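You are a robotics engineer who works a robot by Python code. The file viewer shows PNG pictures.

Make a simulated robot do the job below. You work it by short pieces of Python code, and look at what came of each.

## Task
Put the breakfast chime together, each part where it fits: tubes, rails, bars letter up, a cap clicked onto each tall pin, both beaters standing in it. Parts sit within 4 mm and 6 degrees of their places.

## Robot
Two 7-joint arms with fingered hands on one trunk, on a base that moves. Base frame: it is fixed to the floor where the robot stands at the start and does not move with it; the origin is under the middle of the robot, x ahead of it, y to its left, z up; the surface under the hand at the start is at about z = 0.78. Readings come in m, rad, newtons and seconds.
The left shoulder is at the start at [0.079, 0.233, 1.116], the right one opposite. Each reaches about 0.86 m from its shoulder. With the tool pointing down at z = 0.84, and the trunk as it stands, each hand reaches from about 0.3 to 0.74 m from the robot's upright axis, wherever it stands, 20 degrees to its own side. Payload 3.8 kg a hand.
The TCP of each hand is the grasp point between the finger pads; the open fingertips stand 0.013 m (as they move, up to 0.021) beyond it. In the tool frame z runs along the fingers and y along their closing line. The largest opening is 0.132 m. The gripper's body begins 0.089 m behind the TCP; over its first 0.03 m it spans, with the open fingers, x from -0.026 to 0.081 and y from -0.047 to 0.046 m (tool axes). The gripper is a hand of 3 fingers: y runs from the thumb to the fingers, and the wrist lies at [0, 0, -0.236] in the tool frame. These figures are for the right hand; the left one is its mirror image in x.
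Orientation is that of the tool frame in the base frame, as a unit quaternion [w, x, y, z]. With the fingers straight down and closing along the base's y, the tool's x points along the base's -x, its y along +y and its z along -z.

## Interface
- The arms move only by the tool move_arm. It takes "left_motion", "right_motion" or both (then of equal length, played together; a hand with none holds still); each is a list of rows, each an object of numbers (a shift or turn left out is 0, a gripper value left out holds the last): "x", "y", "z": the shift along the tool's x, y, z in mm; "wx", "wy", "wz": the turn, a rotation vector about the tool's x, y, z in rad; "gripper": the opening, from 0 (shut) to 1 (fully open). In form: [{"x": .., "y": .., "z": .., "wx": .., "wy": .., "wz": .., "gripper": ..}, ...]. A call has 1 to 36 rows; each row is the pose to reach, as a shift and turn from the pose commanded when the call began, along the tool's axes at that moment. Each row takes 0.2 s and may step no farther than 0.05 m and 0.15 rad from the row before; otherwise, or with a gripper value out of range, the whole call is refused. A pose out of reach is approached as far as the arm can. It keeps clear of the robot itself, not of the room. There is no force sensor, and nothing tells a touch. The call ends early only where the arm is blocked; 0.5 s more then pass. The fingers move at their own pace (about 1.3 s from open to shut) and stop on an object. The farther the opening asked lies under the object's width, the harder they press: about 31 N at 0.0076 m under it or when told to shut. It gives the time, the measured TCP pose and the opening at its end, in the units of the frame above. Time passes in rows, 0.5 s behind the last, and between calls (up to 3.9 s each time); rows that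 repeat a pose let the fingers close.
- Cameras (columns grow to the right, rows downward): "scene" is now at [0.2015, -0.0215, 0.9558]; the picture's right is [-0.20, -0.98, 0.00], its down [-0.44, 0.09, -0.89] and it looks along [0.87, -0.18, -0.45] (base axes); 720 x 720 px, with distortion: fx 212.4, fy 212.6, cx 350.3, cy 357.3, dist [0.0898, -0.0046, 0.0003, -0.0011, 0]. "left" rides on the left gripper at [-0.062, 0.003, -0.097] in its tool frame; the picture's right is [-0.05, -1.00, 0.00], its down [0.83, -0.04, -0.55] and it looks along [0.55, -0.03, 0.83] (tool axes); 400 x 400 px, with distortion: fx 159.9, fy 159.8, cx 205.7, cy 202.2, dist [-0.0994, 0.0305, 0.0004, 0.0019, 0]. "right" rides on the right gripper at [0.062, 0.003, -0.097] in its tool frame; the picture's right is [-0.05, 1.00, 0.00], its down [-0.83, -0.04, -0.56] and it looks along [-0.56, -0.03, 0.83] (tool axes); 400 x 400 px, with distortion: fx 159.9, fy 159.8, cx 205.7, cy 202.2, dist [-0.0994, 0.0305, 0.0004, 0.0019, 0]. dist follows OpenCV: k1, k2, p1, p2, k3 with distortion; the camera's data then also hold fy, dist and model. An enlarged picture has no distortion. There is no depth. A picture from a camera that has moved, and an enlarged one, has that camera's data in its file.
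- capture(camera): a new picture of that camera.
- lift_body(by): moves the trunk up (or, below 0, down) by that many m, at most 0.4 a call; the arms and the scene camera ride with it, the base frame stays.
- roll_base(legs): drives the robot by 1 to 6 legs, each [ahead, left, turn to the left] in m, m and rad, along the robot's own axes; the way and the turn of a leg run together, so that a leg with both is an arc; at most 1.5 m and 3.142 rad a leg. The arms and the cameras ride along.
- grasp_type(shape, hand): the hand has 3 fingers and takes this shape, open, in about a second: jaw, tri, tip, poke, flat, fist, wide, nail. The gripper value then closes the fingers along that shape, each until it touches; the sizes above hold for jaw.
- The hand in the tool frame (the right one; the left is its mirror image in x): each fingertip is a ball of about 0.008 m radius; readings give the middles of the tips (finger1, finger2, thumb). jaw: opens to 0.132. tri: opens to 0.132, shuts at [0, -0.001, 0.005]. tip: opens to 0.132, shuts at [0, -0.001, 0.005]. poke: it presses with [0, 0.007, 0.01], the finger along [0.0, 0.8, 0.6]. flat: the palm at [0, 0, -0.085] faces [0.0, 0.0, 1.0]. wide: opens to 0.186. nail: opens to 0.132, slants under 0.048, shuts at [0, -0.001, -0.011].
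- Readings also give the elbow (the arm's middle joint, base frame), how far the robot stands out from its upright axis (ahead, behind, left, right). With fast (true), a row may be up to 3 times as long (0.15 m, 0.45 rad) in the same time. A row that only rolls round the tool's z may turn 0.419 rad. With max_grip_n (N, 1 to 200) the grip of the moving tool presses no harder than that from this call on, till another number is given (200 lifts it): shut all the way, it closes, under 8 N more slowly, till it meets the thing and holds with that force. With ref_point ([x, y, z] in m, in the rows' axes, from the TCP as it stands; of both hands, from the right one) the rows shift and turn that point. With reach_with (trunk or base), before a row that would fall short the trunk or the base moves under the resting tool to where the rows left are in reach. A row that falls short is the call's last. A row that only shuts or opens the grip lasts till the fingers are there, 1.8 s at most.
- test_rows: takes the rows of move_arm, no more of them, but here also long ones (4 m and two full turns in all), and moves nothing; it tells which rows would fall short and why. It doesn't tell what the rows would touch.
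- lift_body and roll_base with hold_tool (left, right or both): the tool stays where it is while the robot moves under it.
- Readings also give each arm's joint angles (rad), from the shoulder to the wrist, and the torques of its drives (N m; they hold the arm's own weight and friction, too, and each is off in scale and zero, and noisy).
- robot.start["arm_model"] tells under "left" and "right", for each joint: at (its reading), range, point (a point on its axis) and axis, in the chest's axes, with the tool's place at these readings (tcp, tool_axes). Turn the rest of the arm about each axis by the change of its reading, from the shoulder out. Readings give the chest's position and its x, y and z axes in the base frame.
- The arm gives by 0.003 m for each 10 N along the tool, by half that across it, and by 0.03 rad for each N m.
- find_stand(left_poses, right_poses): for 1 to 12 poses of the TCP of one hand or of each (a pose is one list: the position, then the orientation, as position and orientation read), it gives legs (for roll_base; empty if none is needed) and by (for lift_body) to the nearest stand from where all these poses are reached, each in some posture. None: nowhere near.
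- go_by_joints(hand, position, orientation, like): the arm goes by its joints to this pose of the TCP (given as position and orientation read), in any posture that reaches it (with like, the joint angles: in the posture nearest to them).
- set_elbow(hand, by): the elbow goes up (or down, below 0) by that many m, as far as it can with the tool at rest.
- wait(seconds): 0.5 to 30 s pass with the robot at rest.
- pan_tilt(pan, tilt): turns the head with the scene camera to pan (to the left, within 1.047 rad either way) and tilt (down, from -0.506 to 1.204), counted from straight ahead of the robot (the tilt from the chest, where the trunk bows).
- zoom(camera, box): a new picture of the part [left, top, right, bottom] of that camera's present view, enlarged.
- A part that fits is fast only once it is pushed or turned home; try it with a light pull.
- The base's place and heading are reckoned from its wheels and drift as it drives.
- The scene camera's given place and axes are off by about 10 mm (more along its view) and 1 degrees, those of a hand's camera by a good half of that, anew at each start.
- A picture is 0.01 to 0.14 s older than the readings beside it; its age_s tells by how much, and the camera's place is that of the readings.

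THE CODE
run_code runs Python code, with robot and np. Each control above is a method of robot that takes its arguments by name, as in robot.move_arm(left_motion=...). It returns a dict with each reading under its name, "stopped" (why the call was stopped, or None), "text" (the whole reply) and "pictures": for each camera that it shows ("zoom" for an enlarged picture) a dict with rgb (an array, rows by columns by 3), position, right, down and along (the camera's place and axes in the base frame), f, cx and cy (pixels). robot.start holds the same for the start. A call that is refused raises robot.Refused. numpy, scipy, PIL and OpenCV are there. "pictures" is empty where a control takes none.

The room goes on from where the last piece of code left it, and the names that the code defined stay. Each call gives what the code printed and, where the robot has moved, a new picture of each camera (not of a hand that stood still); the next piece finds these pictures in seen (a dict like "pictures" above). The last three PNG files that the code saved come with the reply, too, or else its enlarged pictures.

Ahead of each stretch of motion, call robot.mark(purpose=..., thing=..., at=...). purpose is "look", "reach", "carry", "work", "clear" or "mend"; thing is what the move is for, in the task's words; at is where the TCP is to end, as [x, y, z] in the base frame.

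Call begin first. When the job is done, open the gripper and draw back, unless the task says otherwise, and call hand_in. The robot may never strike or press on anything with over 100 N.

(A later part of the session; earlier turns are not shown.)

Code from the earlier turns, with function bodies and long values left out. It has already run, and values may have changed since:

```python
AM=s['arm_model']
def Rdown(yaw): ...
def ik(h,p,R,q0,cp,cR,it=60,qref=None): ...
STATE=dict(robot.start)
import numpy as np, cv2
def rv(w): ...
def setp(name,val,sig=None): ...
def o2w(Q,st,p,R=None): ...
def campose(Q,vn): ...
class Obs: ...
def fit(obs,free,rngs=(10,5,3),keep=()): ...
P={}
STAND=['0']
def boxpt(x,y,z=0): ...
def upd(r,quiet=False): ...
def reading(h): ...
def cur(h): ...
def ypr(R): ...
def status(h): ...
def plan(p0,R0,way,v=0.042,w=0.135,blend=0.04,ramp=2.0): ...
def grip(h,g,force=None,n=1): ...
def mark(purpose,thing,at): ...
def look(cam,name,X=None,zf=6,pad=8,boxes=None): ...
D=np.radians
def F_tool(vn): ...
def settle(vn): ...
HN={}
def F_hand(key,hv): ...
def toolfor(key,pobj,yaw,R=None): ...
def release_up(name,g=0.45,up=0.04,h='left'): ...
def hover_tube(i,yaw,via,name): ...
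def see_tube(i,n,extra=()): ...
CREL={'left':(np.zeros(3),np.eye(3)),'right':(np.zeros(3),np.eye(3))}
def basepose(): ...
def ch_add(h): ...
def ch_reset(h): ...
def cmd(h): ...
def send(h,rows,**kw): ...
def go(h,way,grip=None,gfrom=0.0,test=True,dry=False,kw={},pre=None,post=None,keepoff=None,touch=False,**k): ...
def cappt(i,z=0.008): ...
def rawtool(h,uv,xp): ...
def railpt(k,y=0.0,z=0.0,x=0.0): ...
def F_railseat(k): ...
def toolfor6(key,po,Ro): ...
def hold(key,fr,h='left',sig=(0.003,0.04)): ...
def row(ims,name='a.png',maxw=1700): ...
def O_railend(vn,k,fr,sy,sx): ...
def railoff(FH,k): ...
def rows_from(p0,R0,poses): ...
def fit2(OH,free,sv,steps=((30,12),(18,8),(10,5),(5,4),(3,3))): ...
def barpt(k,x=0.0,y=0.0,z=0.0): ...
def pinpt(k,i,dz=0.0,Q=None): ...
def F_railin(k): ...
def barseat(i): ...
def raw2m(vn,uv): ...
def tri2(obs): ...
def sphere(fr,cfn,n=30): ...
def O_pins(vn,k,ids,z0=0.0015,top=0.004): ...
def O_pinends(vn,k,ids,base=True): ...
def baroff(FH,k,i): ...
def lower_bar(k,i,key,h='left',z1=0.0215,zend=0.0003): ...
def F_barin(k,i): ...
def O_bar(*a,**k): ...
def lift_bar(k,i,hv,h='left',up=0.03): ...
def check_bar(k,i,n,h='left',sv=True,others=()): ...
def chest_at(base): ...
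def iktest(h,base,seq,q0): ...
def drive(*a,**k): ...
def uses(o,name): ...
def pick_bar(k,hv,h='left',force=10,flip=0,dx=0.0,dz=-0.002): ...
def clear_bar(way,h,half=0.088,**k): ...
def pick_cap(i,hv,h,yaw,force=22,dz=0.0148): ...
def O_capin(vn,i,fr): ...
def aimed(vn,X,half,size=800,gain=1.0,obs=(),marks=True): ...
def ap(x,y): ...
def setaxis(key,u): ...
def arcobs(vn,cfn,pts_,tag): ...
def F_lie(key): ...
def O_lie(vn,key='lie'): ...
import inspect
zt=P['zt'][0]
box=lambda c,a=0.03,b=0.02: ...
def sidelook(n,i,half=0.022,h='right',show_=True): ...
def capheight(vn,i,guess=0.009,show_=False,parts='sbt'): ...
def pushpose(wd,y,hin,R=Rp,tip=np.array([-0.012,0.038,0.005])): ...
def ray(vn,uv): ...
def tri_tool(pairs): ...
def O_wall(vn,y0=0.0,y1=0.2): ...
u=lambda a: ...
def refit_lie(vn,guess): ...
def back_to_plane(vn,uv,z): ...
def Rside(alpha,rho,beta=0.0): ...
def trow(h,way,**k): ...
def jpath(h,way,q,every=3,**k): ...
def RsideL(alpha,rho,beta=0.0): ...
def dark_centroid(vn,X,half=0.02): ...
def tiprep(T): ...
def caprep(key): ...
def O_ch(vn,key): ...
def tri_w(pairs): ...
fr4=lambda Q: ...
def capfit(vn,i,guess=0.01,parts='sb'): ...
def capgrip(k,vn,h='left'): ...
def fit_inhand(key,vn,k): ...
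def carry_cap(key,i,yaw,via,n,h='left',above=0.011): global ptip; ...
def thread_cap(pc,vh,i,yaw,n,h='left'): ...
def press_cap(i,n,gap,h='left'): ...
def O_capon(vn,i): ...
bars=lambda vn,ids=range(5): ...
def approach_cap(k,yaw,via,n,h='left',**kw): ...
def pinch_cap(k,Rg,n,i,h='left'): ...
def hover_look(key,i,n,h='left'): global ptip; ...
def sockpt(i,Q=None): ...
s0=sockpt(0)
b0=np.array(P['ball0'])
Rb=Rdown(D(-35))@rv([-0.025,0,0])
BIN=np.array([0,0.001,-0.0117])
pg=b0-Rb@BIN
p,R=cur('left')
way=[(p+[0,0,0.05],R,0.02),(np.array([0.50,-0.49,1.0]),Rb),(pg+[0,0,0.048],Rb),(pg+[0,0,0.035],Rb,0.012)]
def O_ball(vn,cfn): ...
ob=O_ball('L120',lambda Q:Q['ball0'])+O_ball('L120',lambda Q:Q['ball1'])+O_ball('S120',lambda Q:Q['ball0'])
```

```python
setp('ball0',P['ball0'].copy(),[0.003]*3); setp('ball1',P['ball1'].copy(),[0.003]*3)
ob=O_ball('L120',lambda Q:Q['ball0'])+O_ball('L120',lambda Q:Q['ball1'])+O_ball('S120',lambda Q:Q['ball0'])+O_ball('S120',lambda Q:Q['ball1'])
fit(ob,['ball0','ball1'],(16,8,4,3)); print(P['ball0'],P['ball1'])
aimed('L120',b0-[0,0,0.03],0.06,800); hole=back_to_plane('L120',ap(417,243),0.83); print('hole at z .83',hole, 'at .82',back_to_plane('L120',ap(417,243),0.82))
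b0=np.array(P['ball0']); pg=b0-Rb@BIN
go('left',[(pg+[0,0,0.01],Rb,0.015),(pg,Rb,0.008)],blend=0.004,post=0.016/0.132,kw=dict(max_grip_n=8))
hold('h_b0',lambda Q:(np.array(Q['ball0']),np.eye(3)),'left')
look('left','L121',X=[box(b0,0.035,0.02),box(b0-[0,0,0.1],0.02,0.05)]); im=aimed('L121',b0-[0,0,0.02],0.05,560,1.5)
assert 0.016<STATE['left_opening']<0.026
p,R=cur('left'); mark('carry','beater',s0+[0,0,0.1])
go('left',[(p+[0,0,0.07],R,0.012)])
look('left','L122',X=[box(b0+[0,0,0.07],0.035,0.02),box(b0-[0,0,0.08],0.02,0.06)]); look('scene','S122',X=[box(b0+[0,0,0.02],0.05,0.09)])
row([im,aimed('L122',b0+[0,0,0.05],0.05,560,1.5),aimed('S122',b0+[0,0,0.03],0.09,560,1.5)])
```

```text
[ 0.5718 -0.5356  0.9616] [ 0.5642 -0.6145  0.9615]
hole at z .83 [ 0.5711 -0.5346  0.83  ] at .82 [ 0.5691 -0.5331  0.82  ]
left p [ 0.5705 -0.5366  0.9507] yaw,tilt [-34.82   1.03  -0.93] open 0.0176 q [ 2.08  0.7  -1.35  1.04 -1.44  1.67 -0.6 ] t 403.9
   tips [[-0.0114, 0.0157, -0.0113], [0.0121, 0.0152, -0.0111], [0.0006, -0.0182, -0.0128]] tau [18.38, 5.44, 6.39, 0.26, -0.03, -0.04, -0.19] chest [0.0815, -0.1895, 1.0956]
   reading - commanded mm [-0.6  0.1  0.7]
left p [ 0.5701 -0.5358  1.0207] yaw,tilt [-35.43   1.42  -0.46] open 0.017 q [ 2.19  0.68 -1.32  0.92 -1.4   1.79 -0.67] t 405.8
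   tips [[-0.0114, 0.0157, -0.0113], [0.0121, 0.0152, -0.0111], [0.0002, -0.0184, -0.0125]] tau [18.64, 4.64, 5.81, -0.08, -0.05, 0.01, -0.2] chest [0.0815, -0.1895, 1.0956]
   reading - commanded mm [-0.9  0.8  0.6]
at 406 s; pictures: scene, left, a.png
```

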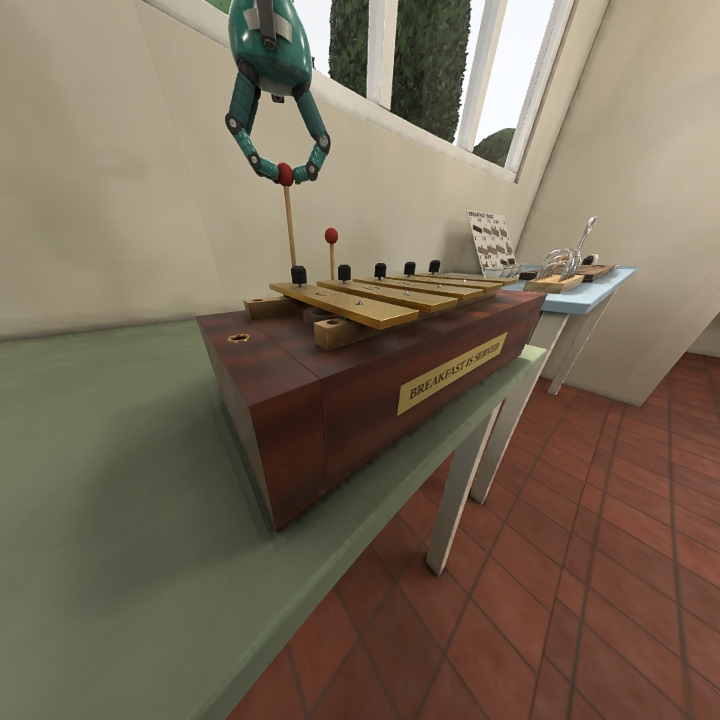

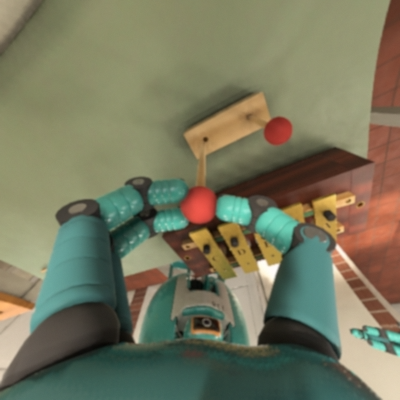

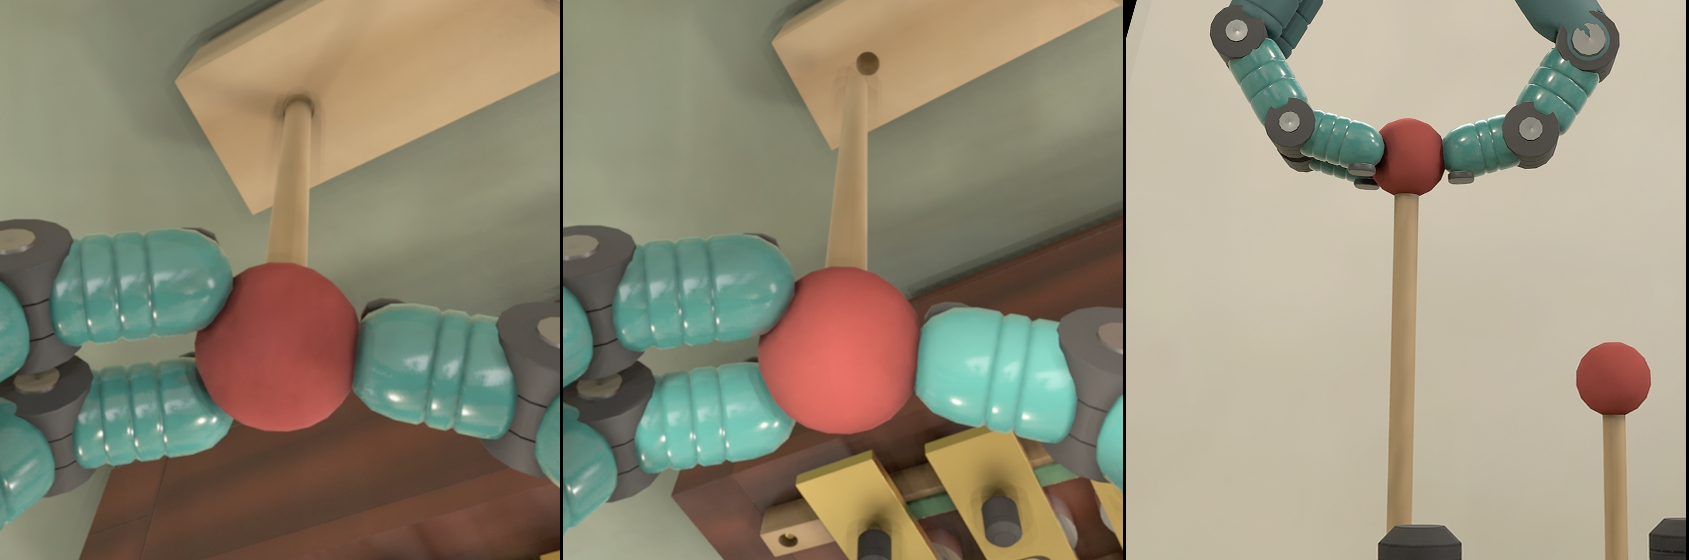

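```python
setp('btL',np.array([0.178]),[0.005])
def O_beater(vn,fr,z0=0.02,z1=None,foot=True,ball=True):
    o=O_ball(vn,lambda Q:fr(Q)[0]) if ball else []
    for s in(-1,1):
        def f(Q,cam,s=s):
            p_,R_=fr(Q); a=R_[:,2]; X=p_-np.linspace(z0,(z1 or Q['btL'][0]-0.003),30)[:,None]*a; n=np.cross(a,p_-cam); n/=np.linalg.norm(n); return X+s*Q['btd'][1]*n
        o.append(Obs(vn,f,tag='stick',thr=1.0))
    if foot:
        def g(Q,cam):
            p_,R_=fr(Q); a=R_[:,2]; c=p_-a*Q['btL'][0]; w=cam-c; w=w-a*(w@a); w/=np.linalg.norm(w); n=np.cross(a,w); an=np.linspace(-0.9,0.9,9)
            return c+Q['btd'][1]*(np.cos(an)[:,None]*w+np.sin(an)[:,None]*n)
        o.append(Obs(vn,g,tag='foot',thr=0.8))
    return o
HN['h_b0']=rv([0.02,0,0])@HN['h_b0'] if (rv([0.02,0,0])@HN['h_b0'])[1,2]<HN['h_b0'][1,2] else rv([-0.02,0,0])@HN['h_b0']
setp('h_b0',P['h_b0'].copy(),[0.002]*3+[0.03,0.03,0.001]); fr=F_hand('h_b0','L122')
o=O_beater('L122',fr,z0=0.05,z1=0.14,foot=False)+O_beater('S122',fr,z1=0.10,foot=False)
fit(o,['h_b0'],(16,8,4,3)); a,b=fr(P); print(P['h_b0'],'lean',np.degrees(b[:2,2]))
im=aimed('S122',b0+[0,0,0.03],0.09,560,1.5,obs=o)
pt_,Rt=toolfor('h_b0',s0+[0,0,0.181+0.012],-35); print(pt_,ypr(Rt))
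mark('carry','beater',pt_)
go('left',[(np.array([0.505,-0.35,pt_[2]+0.012]),Rt),(pt_+[0.02,0.002,0.006],Rt,0.025),(pt_,Rt,0.012)],blend=0.04,v=0.035)
look('left','L123',X=[box(s0+[0,0,0.19],0.03,0.02),box(s0+[0,0,0.05],0.03,0.06),box(pinpt('T',0,0.02),0.04,0.02),box(pinpt('S',0,0.02),0.04,0.02),box(boxpt(0.06,0.19),0.03,0.01),box(boxpt(-0.06,0.19),0.03,0.01)])
look('scene','S123',X=[box(s0+[0,0,0.1],0.025,0.11),box(pinpt('T',0,0.02),0.04,0.02),box(pinpt('S',0,0.02),0.04,0.02)])
fr=F_hand('h_b0','L123'); o=O_beater('L123',fr,z0=0.05)+O_beater('S123',fr)
row([im,aimed('L123',s0+[0,0,0.01],0.025,560,1.5,obs=o),aimed('S123',s0+[0,0,0.01],0.025,560,1.5,obs=o)])
```

```text
[-0.0006  0.0014 -0.0108 -0.0011  0.0133  0.    ] lean [ 0.3474 -1.7862]
[ 0.3719 -0.3573  1.0627] [-35.      -0.4032  -0.8605]
left p [ 0.3715 -0.3582  1.0645] yaw,tilt [-34.71  -0.34  -1.09] open 0.0168 q [ 2.32  1.08 -1.18  2.09 -1.04  1.7   0.2 ] t 409.1
   tips [[-0.0118, 0.0174, -0.0103], [0.0116, 0.0161, -0.0096], [0.0003, -0.0177, -0.0126]] tau [12.04, 3.32, 6.47, -1.74, 0.01, -0.14, -0.15] chest [0.0823, -0.189, 1.0962]
   reading - commanded mm [-0.4 -0.8  1.8]
at 409 s; pictures: scene, left, a.png
```

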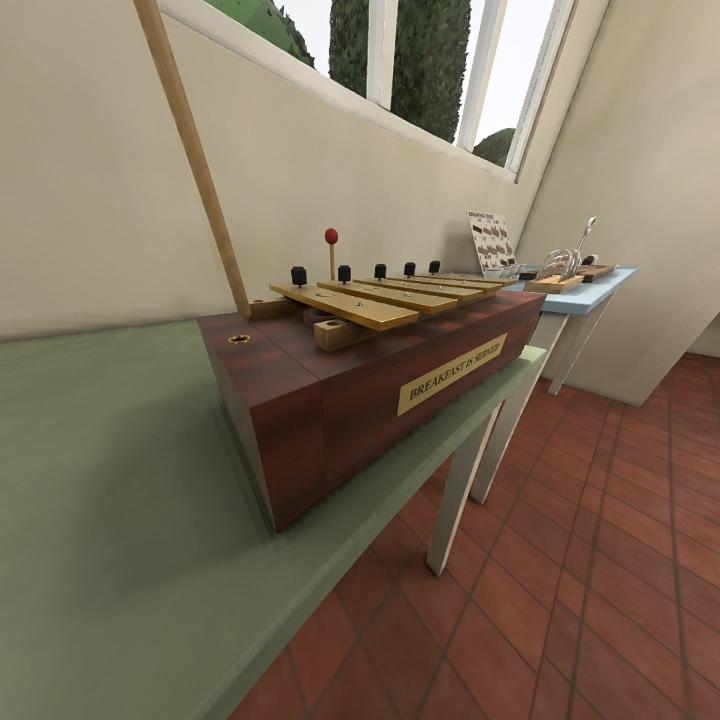

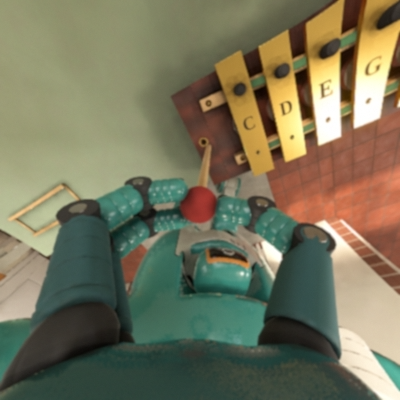

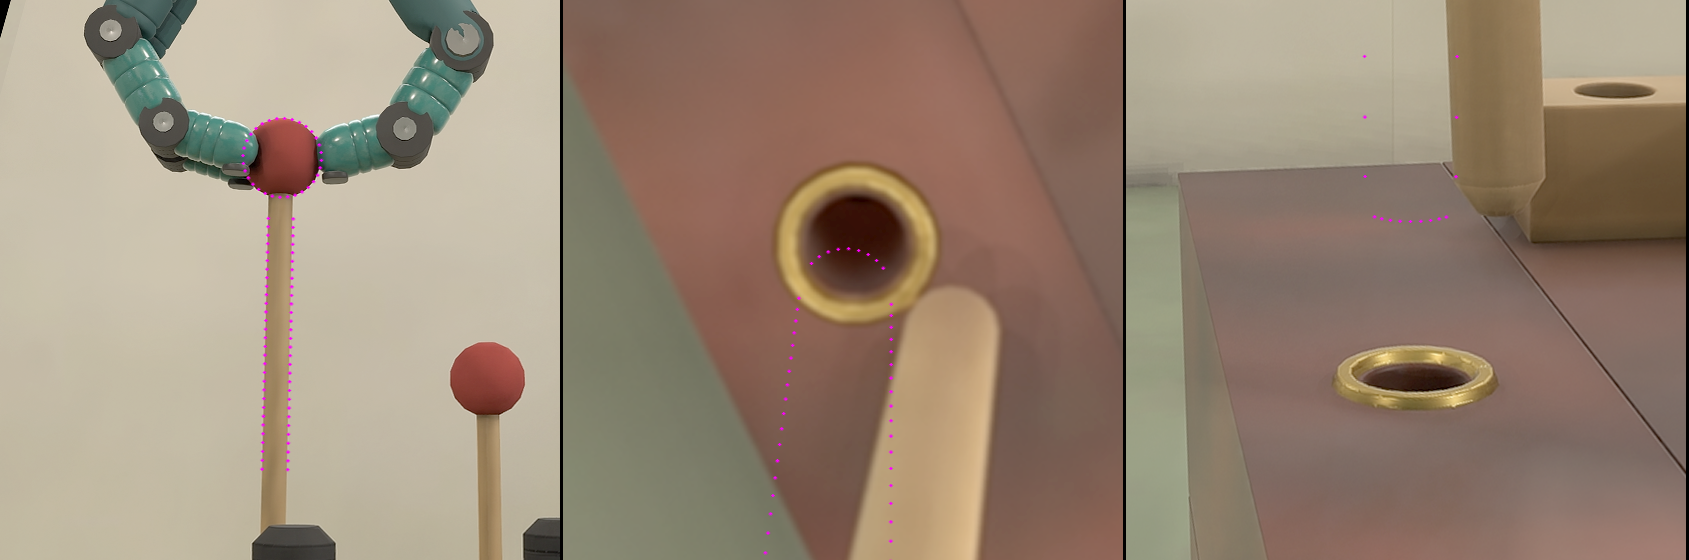

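```python
def O_sock(vn,i):
    def f(Q,cam,r,dz):
        an=np.linspace(0,2*np.pi,28,endpoint=False); return sockpt(i,Q)+np.c_[r*np.cos(an),r*np.sin(an),np.full(28,dz)]
    return [Obs(vn,lambda Q,cam:f(Q,cam,0.0072,0.0003),closed=True,tag='ring')]
ov=O_sock('L123',0)+bars('L123',[0,1])+O_capon('L123',0); os_=O_sock('S123',0)+bars('S123',[0])
fit(ov+os_,['v_L123','v_S123'],(6,4,3)); print(P['v_L123']*1000,P['v_S123']*1000)
def foot_init(key,vh,foot):
    pT,RT=F_tool(vh)(P); c=pT+RT@P[key][:3]; a=c-foot; a/=np.linalg.norm(a); x=np.cross([0,1,0],a); x/=np.linalg.norm(x)
    HN[key]=RT.T@np.array([x,np.cross(a,x),a]).T; setp(key,np.r_[P[key][:3],0,0,0],[0.001]*3+[0.02,0.02,0.001])
aimed('L123',s0+[0,0,0.01],0.025,560); ua=ap(389,333); aimed('S123',s0+[0,0,0.01],0.025,560); ub=ap(372,180); ft=tri_w([('L123',ua),('S123',ub)]); print('shoulder - socket',(ft-s0)*1000)
foot_init('h_b0','L123',ft); setp('btL',np.array([np.linalg.norm(fr(P)[0]-ft)]),[0.002])
o=O_beater('L123',fr,z0=0.05)+O_beater('S123',fr,ball=False,foot=False,z0=0.04)
fit(o,['h_b0'],(6,4,3)); a,b=fr(P); sh_=a-b[:,2]*P['btL'][0]; print(P['btL'],P['h_b0'],'lean',np.degrees(b[:2,2]),'shoulder - socket',(sh_-s0)*1000)
row([aimed('L123',s0+[0,0,0.01],0.025,560,1.5,obs=o+ov),aimed('S123',s0+[0,0,0.01],0.025,560,1.5,obs=o+os_),aimed('L123',a,0.03,560,1.5,obs=o)])
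```

```text
[-0.1814  0.4106  0.4019 -1.5049 -2.0363  0.2817] [ 0.167   0.1761 -0.9664 -1.2973 -1.916  -0.9665]
shoulder - socket [-7.0607 -6.4592 20.3927]
[0.1743] [-0.0007  0.0016 -0.0107 -0.0026  0.0065  0.    ] lean [2.2014 1.8608] shoulder - socket [-7.5832 -5.3087 20.2585]
at 409 s; pictures: a.png
```

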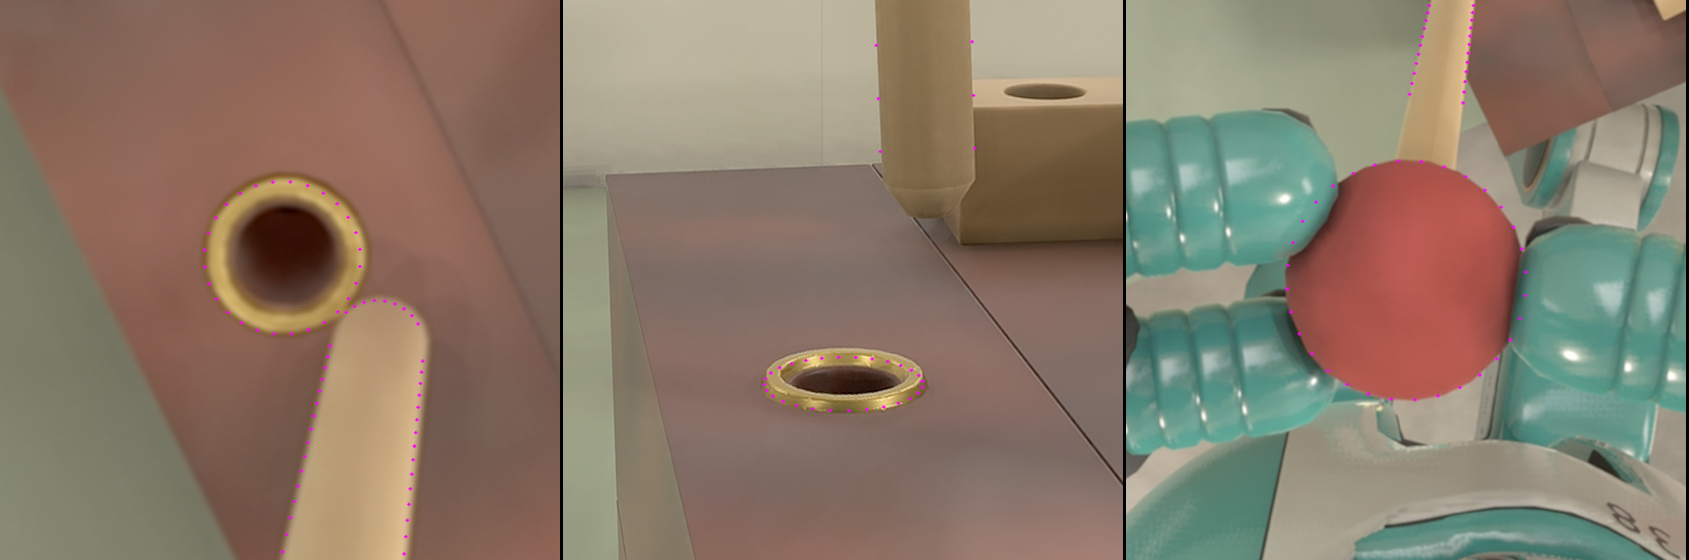

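```python
settle('L123'); p,R=cur('left'); L_=P['btL'][0]
pt_,Rt=toolfor('h_b0',s0+[0,0,L_+0.008],0,R=R); print(pt_-p,ypr(Rt))
go('left',[(pt_+[0,0,0.004],Rt,0.005),(pt_,Rt,0.004)],blend=0.002,w=0.02)
def beater_look(key,i,n,h,scene=True):
    s=sockpt(i); vh,vs=h[0].upper()+str(n),'S%d'%n; fr=F_hand(key,vh); p,R=reading(h); c=p+R@P[key][:3]; j=0 if i==0 else 4
    look(h,vh,X=[box(c,0.025,0.02),box(s+[0,0,0.04],0.03,0.05),box(pinpt('T',j,0.02),0.04,0.02),box(pinpt('S',j,0.02),0.04,0.02)])
    look('scene',vs,X=[box(s+[0,0,0.1],0.025,0.11),box(pinpt('T',j,0.02),0.04,0.02),box(pinpt('S',j,0.02),0.04,0.02)])
    ov=O_sock(vh,i)+bars(vh,[j,abs(j-1)])+O_capon(vh,j); os_=(O_sock(vs,0) if i==0 else [])+bars(vs,[j])+O_capon(vs,j)
    fit(ov+os_,['v_'+vh,'v_'+vs],(8,4,3)); setp(key,P[key].copy(),[0.001]*3+[0.02,0.02,0.001])
    o=O_beater(vh,fr,z0=0.05)+O_beater(vs,fr,ball=i==1,foot=False,z0=0.04 if i==0 else 0.02,z1=None if i==0 else 0.14)
    fit(o,[key],(12,6,4,3)); a,b=fr(P); sh_=a-b[:,2]*P['btL'][0]; print('lean',np.degrees(b[:2,2]).round(2),'shoulder - socket',((sh_-s)*1000).round(1))
    row([aimed(vh,s+[0,0,0.005],0.025,700,1.5,obs=o+ov),aimed(vs,s+[0,0,0.005] if i==0 else s+[0,0,0.1],0.025 if i==0 else 0.12,700,1.5,obs=o+os_)]); return vh,sh_
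vh,sh_=beater_look('h_b0',0,124,'left')
```

```text
[ 0.0013 -0.     -0.0121] [-34.9451   1.6107  -3.2663]
left p [ 0.3722 -0.3583  1.0503] yaw,tilt [-34.96   1.39  -3.21] open 0.0168 q [ 2.33  1.05 -1.22  2.1  -1.06  1.7   0.21] t 410.6
   tips [[-0.0118, 0.0174, -0.0103], [0.0116, 0.0161, -0.0096], [0.0003, -0.0177, -0.0126]] tau [11.8, 2.62, 6.17, -1.7, -0.1, -0.05, -0.16] chest [0.0823, -0.189, 1.096]
   reading - commanded mm [-0.8 -0.8 -0.2]
lean [-0.27  0.26] shoulder - socket [-0.7 -0.2  5.3]
at 411 s; pictures: scene, left, a.png
```

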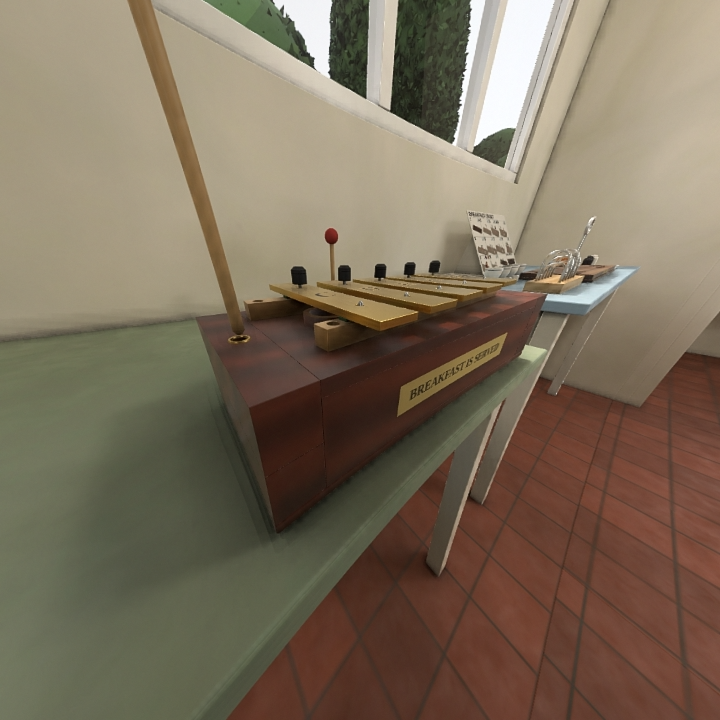

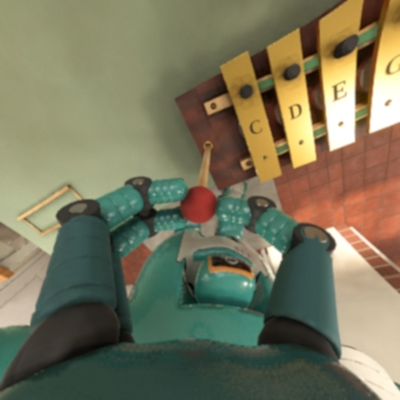

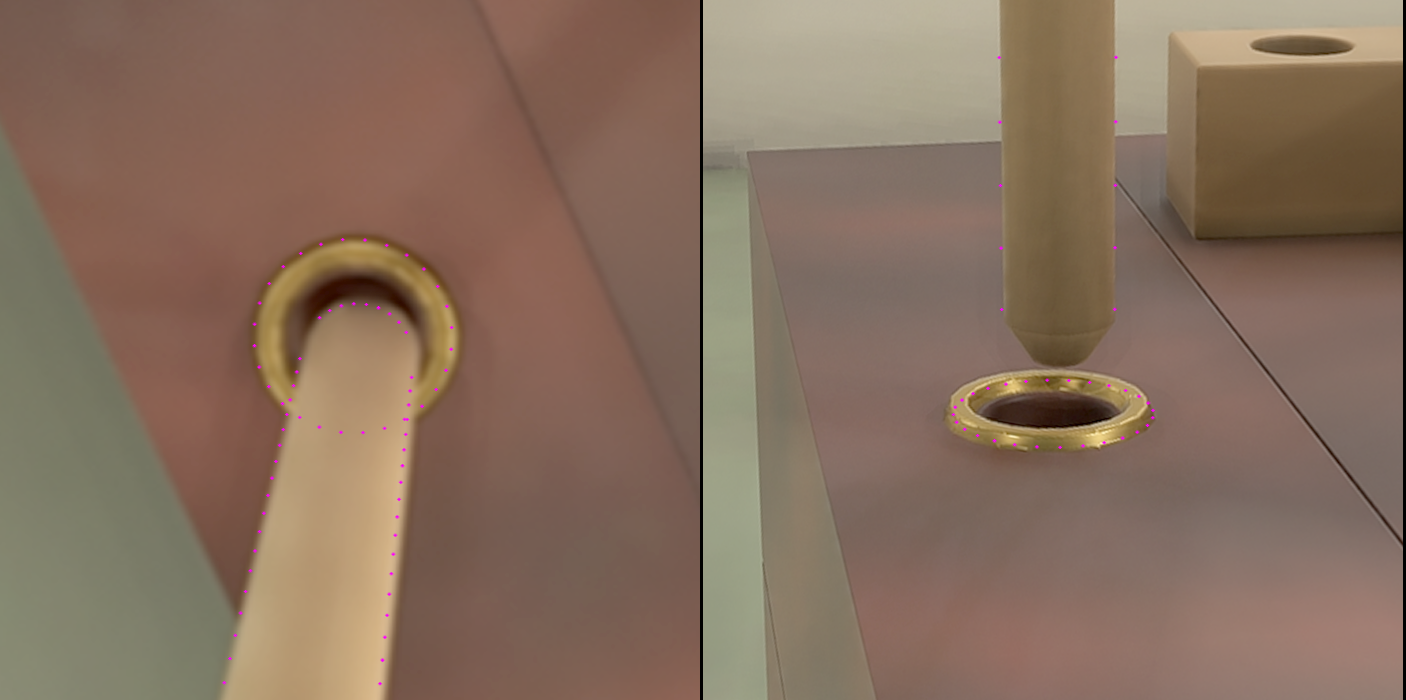

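```python
cam=campose(P,'L123')[0]; dv=s0-cam; print('view angle',np.degrees(np.arctan2(np.linalg.norm(dv[:2]),-dv[2])))
def ringat(vn,z,r=0.0052):
    an=np.linspace(0,2*np.pi,40,endpoint=False); return Obs(vn,lambda Q,cam:s0+np.c_[r*np.cos(an),r*np.sin(an),np.full(40,z)],closed=True)
row([aimed('L123',s0,0.009,700,3.5),aimed('L123',s0,0.009,700,3.5,obs=[ringat('L123',z) for z in(0,-0.02,-0.03,-0.04)])])
```

```text
view angle 11.81247085560327
at 411 s; pictures: a.png
```

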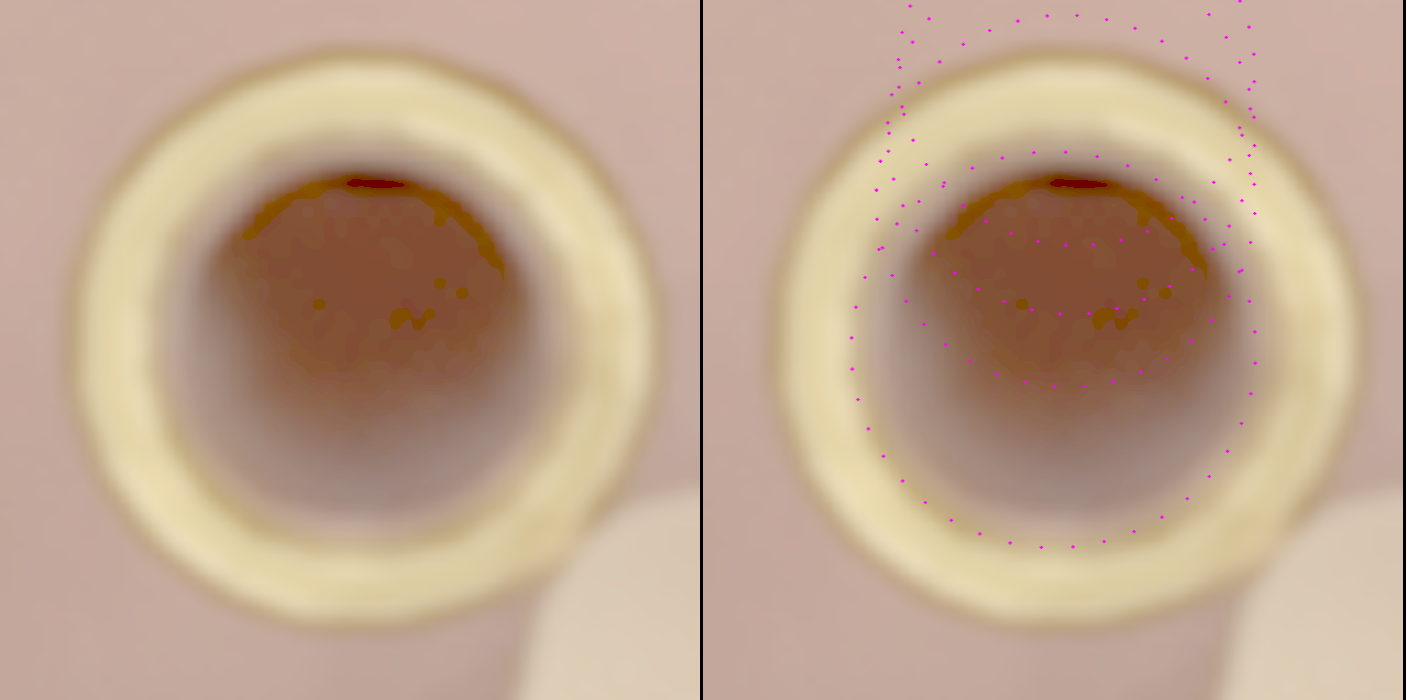

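```python
im=aimed('R73',np.array(boxpt(0.085,0.17))*[1,1,0]+[0,0,0.83],0.07,800,1.8)
def zline(vn,z):
    return Obs(vn,lambda Q,cam:np.array([np.array(boxpt(0.0849,y))*[1,1,0]+[0,0,zt+z] for y in np.linspace(0.185,0.205,8)]))
row([aimed('R73',np.array(boxpt(0.085,0.17))*[1,1,0]+[0,0,0.83],0.07,900,1.8,obs=[zline('R73',z) for z in(0.03,0.04,0.05,0.06,0.07,0.0997)])])
```

```text
at 411 s; pictures: a.png
```

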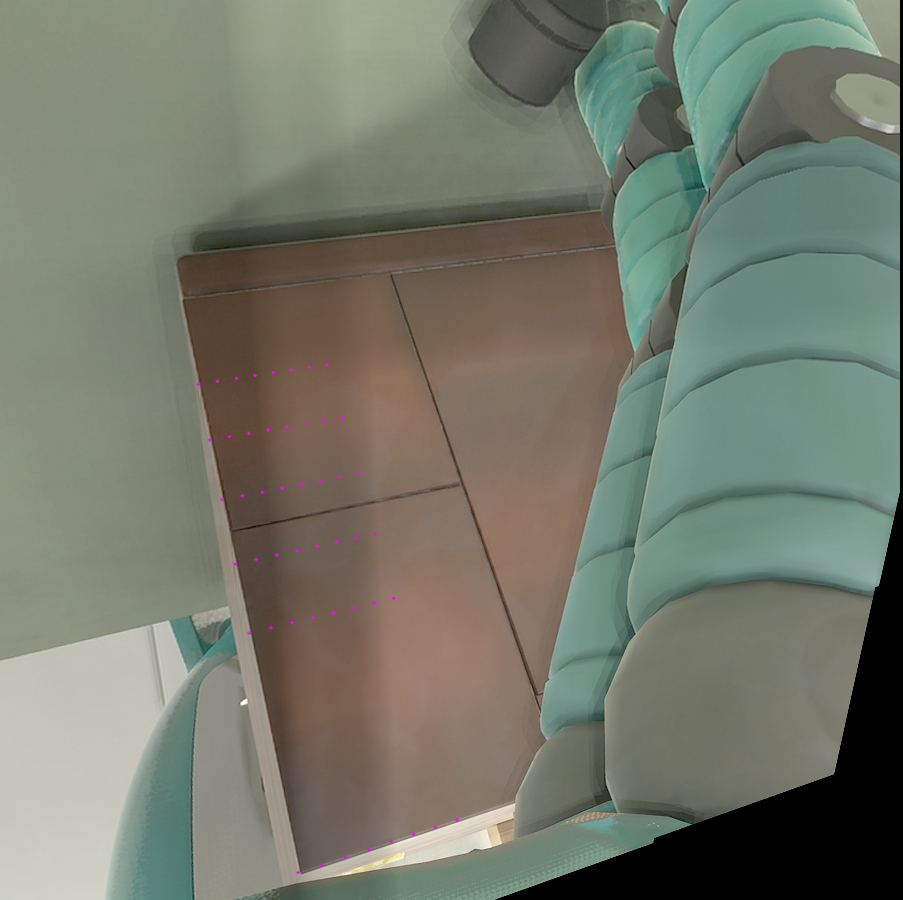

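```python
settle(vh); p,R=cur('left'); a,b=F_hand('h_b0',vh)(P); dxy=(s0-a)*[1,1,0]; print(dxy*1000)
pe=p+dxy+[0,0,-0.0485]; mark('carry','beater',pe)
go('left',[(p+(s0-sh_)*[1,1,0]+[0,0,-0.008],R,0.004),(pe+[0,0,0.006],R,0.01),(pe,R,0.003)],blend=0.002,touch=True)
look('scene','S125',X=[box(s0+[0,0,0.08],0.04,0.09)]); p,R=cur('left'); look('left','L125',X=[box(p+[0,0,0.01],0.03,0.02),box(s0+[0,0,0.03],0.03,0.04)])
fr=F_hand('h_b0','L125'); old=P['h_b0'].copy(); o=O_beater('L125',fr,z0=0.05,z1=0.125,foot=False)+O_beater('S125',fr,z1=0.125,foot=False)
setp('h_b0',old,[0.002]*3+[0.02,0.02,0.001]); fit(o,['h_b0'],(12,6,4,3)); a,b=fr(P); print('ball - socket',((a-s0)*1000).round(1),'slip',((P['h_b0']-old)[:3]*1000).round(1))
row([aimed('L125',s0+[0,0,0.09],0.05,700,1.5,obs=o),aimed('S125',s0+[0,0,0.07],0.09,700,1.5,obs=o)])
```

```text
[ 1.5417 -0.6427 -0.    ]
left p [ 0.3746 -0.3577  1.0013] yaw,tilt [-34.96   1.39  -3.21] open 0.0168 q [ 2.24  1.04 -1.26  2.18 -1.17  1.62  0.24] t 412.7
   tips [[-0.0112, 0.0155, -0.0108], [0.0116, 0.0161, -0.0096], [0.0003, -0.0177, -0.0126]] tau [12.1, 2.9, 6.39, -1.18, -0.1, -0.02, -0.16] chest [0.0823, -0.1891, 1.096]
   reading - commanded mm [ 0.   0.5 -0.7]
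ball - socket [  1.7  -0.8 130.8] slip [-1.  -0.3 -0.5]
at 413 s; pictures: scene, left, a.png
```

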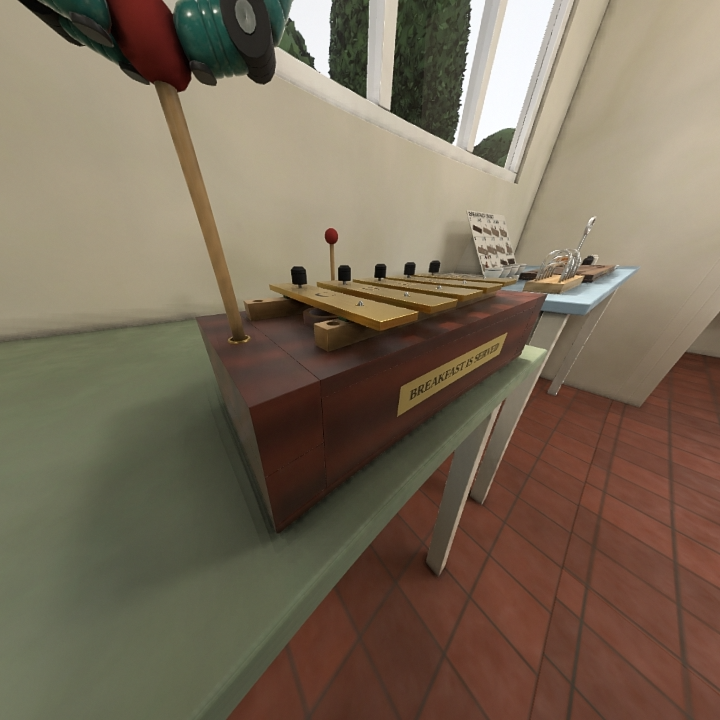

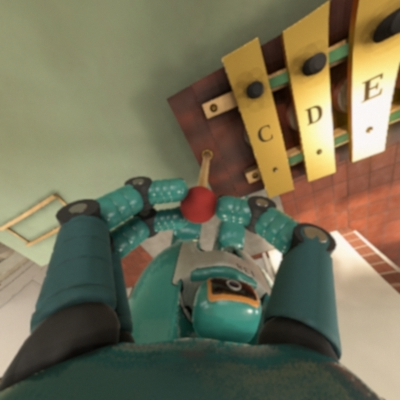

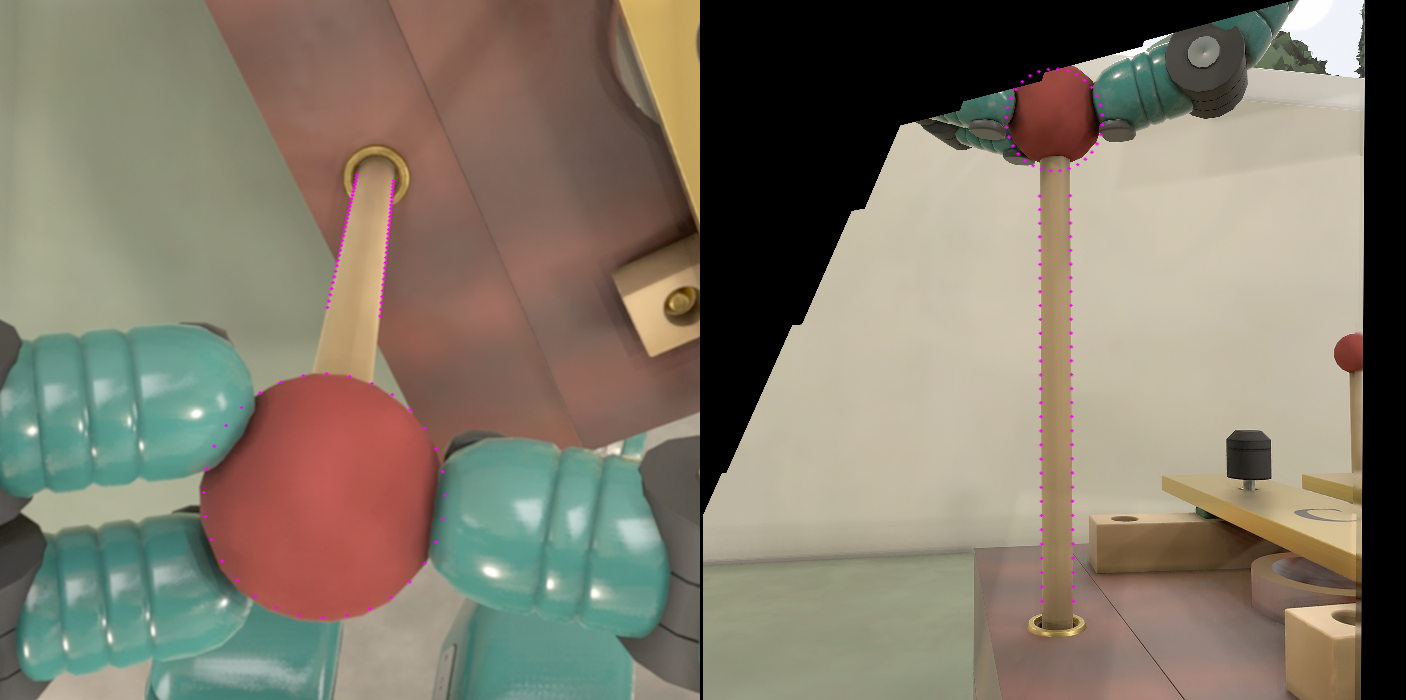

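```python
cp=np.array(STATE['chest position']); cR=np.array(STATE['chest axes']).T; cpw,cRw=o2w(P,STAND[0],cp,cR)
b1=np.array(P['ball1']); s1=sockpt(1); print(s1); qr=np.array(STATE['right_joint angles']); status('right')
JIN=np.array([0,0.001,0.0047])
for al,rho,be in((10,25,35),(20,25,40),(0,35,35)):
    Rr=Rside(al,rho,be); pg=b1-Rr@JIN; print(al,rho,be)
    way=[(np.array([0.25,-0.63,1.02]),Rside((48+al)/2,rho,25)),(pg-Rr[:,2]*0.05,Rr),(pg,Rr),(pg+[0,0,0.08],Rr),(np.array([0.47,-0.765,1.08]),Rr),(s1+[0,0,0.195],Rr),(s1+[0,0,0.13],Rr)]
    jpath('right',way,qr,every=5,v=0.045); print(trow('right',way,v=0.045)[1][:200])
```

```text
[ 0.328  -0.7298  0.8805]
right p [ 0.0164 -0.6442  0.9924] yaw,tilt [-109.09   62.26  -56.17] open 0.0187 q [ 1.81  2.09 -2.04  1.74  0.08  1.64  2.1 ] t 412.7
   tips [[0.0122, 0.0165, 0.0052], [-0.0125, 0.0163, 0.0055], [-0.0005, -0.0176, 0.0041]] tau [2.54, 0.36, 5.83, -1.06, 0.34, 0.62, -0.07] chest [0.0823, -0.1891, 1.096]
10 25 35
0 [ 0.029 -0.641  0.994] [ 1.82  2.1  -2.02  1.78  0.08  1.58  2.14] 0.0 elbow [-0.28 -0.61  1.18] wrist [-0.13 -0.81  1.02]
5 [ 0.236 -0.631  1.017] [ 1.97  1.91 -1.69  2.09 -0.16  0.71  2.78] 0.0 elbow [-0.23 -0.65  1.19] wrist [ 0.05 -0.74  1.11]
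10 [ 0.455 -0.624  0.999] [ 2.5   1.17 -2.22  1.84  0.09  0.15  2.98] 0.0 elbow [-0.   -0.67  1.26] wrist [ 0.26 -0.67  1.13]
15 [ 0.53  -0.664  1.056] [ 2.66  0.86 -2.45  1.45  0.42  0.37  2.97] 0.0 elbow [ 0.08 -0.62  1.31] wrist [ 0.34 -0.7   1.19]
20 [ 0.363 -0.738  1.077] [ 2.86  1.35 -2.55  1.69  0.05  0.53  2.98] 0.0435 elbow [-0.08 -0.65  1.3 ] wrist [ 0.18 -0.76  1.23]
23 [ 0.328 -0.73   1.011] [ 2.74  1.5  -2.55  1.84 -0.07  0.41  2.98] 0.0006 elbow [-0.12 -0.67  1.26] wrist [ 0.14 -0.76  1.15]
right hand would fall short: row 21, 22 (row 21: joint 3, 7 at its end (1 is at the shoulder); short by 0.012 m and 0.017 rad; another posture of the arm reaches the last pose; with reach_with the rob
20 25 40
0 [ 0.029 -0.641  0.994] [ 1.82  2.1  -2.01  1.78  0.08  1.58  2.13] 0.0 elbow [-0.28 -0.61  1.18] wrist [-0.13 -0.81  1.02]
5 [ 0.236 -0.631  1.018] [ 1.99  1.87 -1.72  2.03 -0.15  0.81  2.73] 0.0 elbow [-0.21 -0.66  1.19] wrist [ 0.06 -0.75  1.11]
10 [ 0.456 -0.629  1.002] [ 2.49  1.12 -2.22  1.68  0.02  0.42  2.98] 0.0001 elbow [ 0.01 -0.67  1.26] wrist [ 0.28 -0.71  1.14]
15 [ 0.531 -0.664  1.056] [ 2.63  0.78 -2.49  1.23  0.36  0.67  2.97] 0.0 elbow [ 0.1  -0.61  1.3 ] wrist [ 0.36 -0.73  1.21]
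20 [ 0.363 -0.739  1.077] [ 2.78  1.27 -2.55  1.5   0.03  0.79  2.97] 0.0001 elbow [-0.06 -0.65  1.3 ] wrist [ 0.19 -0.8   1.23]
23 [ 0.328 -0.73   1.011] [ 2.7   1.41 -2.52  1.68 -0.06  0.66  2.9 ] 0.0 elbow [-0.09 -0.67  1.27] wrist [ 0.16 -0.79  1.16]
every row is in reach
right fingertips at the last pose, as now bent (base frame): [[0.346, -0.733, 1.021], [0.336, -0.747, 1.004], [0.32, -0.714, 1.002]]
0 35 35
0 [ 0.029 -0.641  0.994] [ 1.82  2.11 -2.02  1.79  0.08  1.57  2.13] 0.0 elbow [-0.28 -0.61  1.18] wrist [-0.13 -0.81  1.02]
5 [ 0.236 -0.631  1.017] [ 1.96  1.95 -1.68  2.16 -0.19  0.61  2.68] 0.0 elbow [-0.24 -0.64  1.19] wrist [ 0.04 -0.72  1.11]
10 [ 0.455 -0.618  0.999] [ 2.59  1.13 -2.3   1.95  0.07 -0.07  2.98] 0.0 elbow [ 0.   -0.66  1.28] wrist [ 0.26 -0.64  1.13]
15 [ 0.53  -0.664  1.056] [ 2.73  0.83 -2.48  1.56  0.41  0.16  2.96] 0.0 elbow [ 0.08 -0.6   1.32] wrist [ 0.34 -0.66  1.19]
20 [ 0.363 -0.738  1.077] [ 2.95  1.34 -2.55  1.83 -0.04  0.3   2.98] 0.089 elbow [-0.09 -0.64  1.32] wrist [ 0.19 -0.71  1.24]
23 [ 0.328 -0.73   1.011] [ 2.92  1.49 -2.55  2.   -0.17  0.17  2.98] 0.1176 elbow [-0.13 -0.65  1.29] wrist [ 0.15 -0.7   1.2 ]
right hand would fall short: row 20, 21, 22, 23, 24 (row 20: joint 3, 7 at its end (1 is at the shoulder); short by 0.012 m and 0.017 rad; another posture of the arm reaches the last pose; with reach_
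at 413 s; pictures: scene
```

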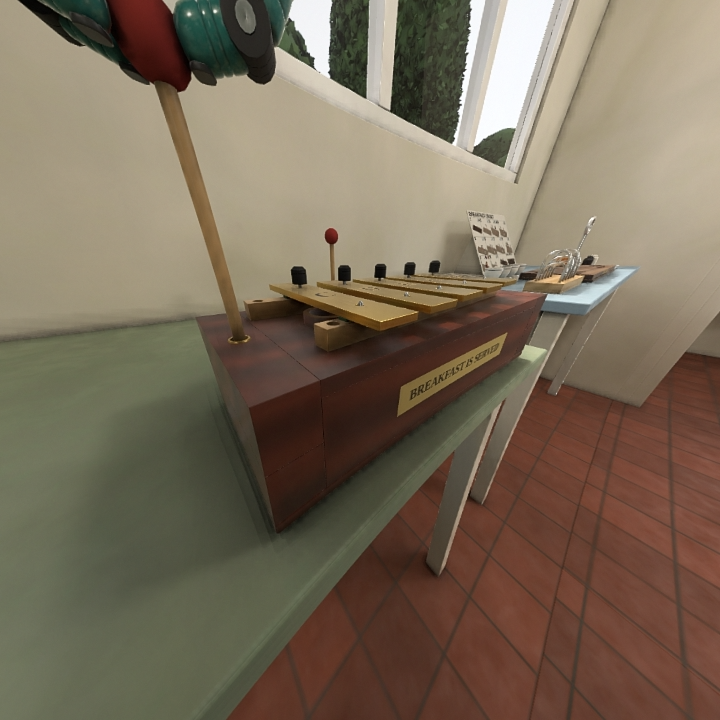

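```python
lo,hi=np.array(AM['right']['range']).T
def margins(al,rho,be):
    Rr=Rside(al,rho,be); pg=b1-Rr@JIN
    way=[(np.array([0.25,-0.63,1.02]),Rside((48+al)/2,(23+rho)/2,(6+be)/2+8)),(pg-Rr[:,2]*0.05,Rr),(pg,Rr),(pg+[0,0,0.08],Rr),(np.array([0.47,-0.765,1.08]),Rr),(s1+[0,0,0.195],Rr),(s1+[0,0,0.13],Rr)]
    pc,Rc=cmd('right'); poses,uu=plan(pc,Rc,way,v=0.045); q=qr.copy(); Q=[]; E=0
    for p_,R_ in poses: q,e,el=ik('right',p_,R_,q,cpw,cRw); Q.append(q); E=max(E,e)
    Q=np.array(Q); m=np.minimum(Q-lo,hi-Q).min(0); print(al,rho,be,'rows',len(poses),'err',round(E,4),'margins',m.round(2),'min|q6|',np.abs(Q[:,5]).min().round(2),'min q4',Q[:,3].min().round(2),'end',Q[-1].round(2)); return way
for al in(15,30):
    for be in(45,55):
        for rho in(45,70,100): margins(al,rho,be)
```

```text
15 45 45 rows 24 err 0.0046 margins [0.12 0.46 0.02 0.45 2.39 0.43 0.02] min|q6| 0.39 min q4 1.12 end [ 2.75  1.4  -2.53  1.73 -0.27  0.6   2.84]
15 70 45 rows 24 err 0.0001 margins [0.46 0.46 0.52 0.45 2.17 0.43 0.02] min|q6| 0.46 min q4 1.13 end [ 2.43  1.53 -2.05  1.74 -0.66  0.7   2.71]
15 100 45 rows 25 err 0.0 margins [0.69 0.46 0.55 0.45 1.85 0.42 0.27] min|q6| 0.58 min q4 1.12 end [ 2.1   1.56 -1.62  1.75 -0.86  0.79  2.33]
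15 45 55 rows 24 err 0.0303 margins [0.08 0.45 0.02 0.45 2.34 0.43 0.02] min|q6| 0.52 min q4 0.94 end [ 2.8   1.28 -2.55  1.66 -0.38  0.71  2.98]
15 70 55 rows 24 err 0.0014 margins [0.27 0.46 0.31 0.45 2.19 0.43 0.02] min|q6| 0.6 min q4 0.95 end [ 2.62  1.39 -2.26  1.67 -0.66  0.79  2.78]
15 100 55 rows 25 err 0.0 margins [0.68 0.46 0.55 0.45 1.8  0.42 0.16] min|q6| 0.78 min q4 0.95 end [ 2.16  1.48 -1.6   1.68 -0.99  0.98  2.48]
30 45 45 rows 24 err 0.0001 margins [0.56 0.47 0.56 0.54 2.35 0.43 0.02] min|q6| 0.73 min q4 0.78 end [ 2.33  1.45 -1.97  1.53 -0.46  0.94  2.76]
30 70 45 rows 24 err 0.0 margins [0.73 0.47 0.55 0.55 2.2  0.43 0.29] min|q6| 0.78 min q4 0.78 end [ 2.11  1.47 -1.65  1.54 -0.61  1.    2.44]
30 100 45 rows 25 err 0.0 margins [0.75 0.47 0.55 0.55 2.17 0.42 0.66] min|q6| 0.79 min q4 0.77 end [ 2.08  1.47 -1.62  1.54 -0.63  1.    1.93]
30 45 55 rows 24 err 0.0016 margins [0.31 0.46 0.28 0.53 2.34 0.43 0.02] min|q6| 0.77 min q4 0.61 end [ 2.58  1.31 -2.29  1.5  -0.42  0.96  2.79]
30 70 55 rows 24 err 0.0 margins [0.7  0.47 0.56 0.54 2.05 0.43 0.12] min|q6| 0.89 min q4 0.61 end [ 2.17  1.41 -1.64  1.51 -0.8   1.11  2.61]
30 100 55 rows 25 err 0.0 margins [0.71 0.47 0.55 0.54 2.03 0.42 0.5 ] min|q6| 0.9 min q4 0.61 end [ 2.15  1.41 -1.62  1.51 -0.81  1.12  2.09]
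at 413 s; pictures: none, as the robot has not moved
```

```python
way=margins(25,95,52); Rr=Rside(25,95,52); pg=b1-Rr@JIN
def mkrows(h,way,grip=None,gfrom=0,pre=None,**k):
    pc,Rc=cmd(h); poses,uu=plan(pc,Rc,way,**k); rows=rows_from(pc,Rc,poses)
    if grip is not None:
        for r_,x in zip(rows,uu):
            if x>=gfrom: r_['gripper']=float(grip)
    return rows
def send2(RL,RR,**kw):
    n=max(len(RL),len(RR)); RL=RL+[dict(RL[-1])]*(n-len(RL)); RR=RR+[dict(RR[-1])]*(n-len(RR))
    t=robot.test_rows(left_motion=RL,right_motion=RR)['text']; assert t.startswith('every'),t
    r=upd(robot.move_arm(left_motion=RL,right_motion=RR,**kw))
    for h,rows in(('left',RL),('right',RR)):
        l=rows[-1]; rp,rR=CREL[h]; CREL[h]=(rp+rR@np.array([l.get(k,0) for k in 'xyz'])/1000,rR@rv([l.get(k,0) for k in('wx','wy','wz')]))
        ch_reset(h) if r.get('stopped') else ch_add(h); status(h)
    return r
p,R=cmd('left'); mark('clear','beater',[0.5,-0.1,1.04])
grip('left',0.04/0.132,force=20)
RL=mkrows('left',[(p+[0,0,0.05],R,0.015),(np.array([0.50,-0.10,1.04]),Rdown(D(-10)))],v=0.035,blend=0.015)
RR=mkrows('right',[way[0],(pg-Rr[:,2]*0.075,Rr),(pg-Rr[:,2]*0.035,Rr,0.015)],grip=0.05/0.132,v=0.042)
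print(len(RL),len(RR)); mark('reach','beater',pg)
send2(RL,RR,max_grip_n=20)
look('right','R126',zf=4); look('scene','S126',X=[box(b1,0.05,0.07),box(s0+[0,0,0.08],0.03,0.08),box(pinpt('T',1,0.02),0.09,0.025)])
ob=O_ball('R126',lambda Q:Q['ball1'])+O_ball('S126',lambda Q:Q['ball1'])
row([aimed('R126',b1-[0,0,0.02],0.06,560,1.5,obs=ob),aimed('S126',b1,0.06,560,1.5,obs=ob),aimed('S126',s0+[0,0,0.075],0.09,560,1.5,obs=O_ball('S126',lambda Q:s0+[0,0,0.132]))])
```

```text
25 95 52 rows 25 err 0.0 margins [0.71 0.47 0.55 0.51 2.   0.42 0.39] min|q6| 0.82 min q4 0.8 end [ 2.14  1.46 -1.62  1.58 -0.81  1.02  2.25]
left p [ 0.3746 -0.3577  1.0015] yaw,tilt [-34.96   1.39  -3.21] open 0.0375 q [ 2.24  1.04 -1.26  2.18 -1.17  1.63  0.24] t 414.1
   tips [[-0.0116, 0.028, -0.0112], [0.012, 0.0278, -0.0108], [-0.0001, -0.0287, -0.0119]] tau [12.26, 3.18, 6.33, -1.36, -0.04, 0.0, -0.19] chest [0.0823, -0.189, 1.096]
14 17
left p [ 0.5006 -0.0995  1.0399] yaw,tilt [-10.25   0.11  -0.01] open 0.0374 q [ 2.18  2.18 -1.2   2.4  -0.96  1.8  -0.18] t 417.8
   tips [[-0.0116, 0.028, -0.0112], [0.012, 0.0278, -0.0108], [-0.0001, -0.0287, -0.0119]] tau [1.97, -1.02, 5.17, -1.88, -0.01, -0.06, -0.15] chest [0.0831, -0.1896, 1.0946]
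right p [ 0.5386 -0.6272  0.9925] yaw,tilt [-60.01  15.95 -34.37] open 0.0501 q [ 2.2   0.83 -1.65  1.18 -0.87  0.9   2.48] t 417.8
   tips [[0.0116, 0.0334, 0.0053], [-0.0115, 0.033, 0.0045], [-0.0005, -0.034, 0.0039]] tau [17.43, 1.66, 6.83, -2.05, -0.16, -0.43, -0.01] chest [0.0831, -0.1896, 1.0946]
at 418 s; pictures: scene, right, left, a.png
```

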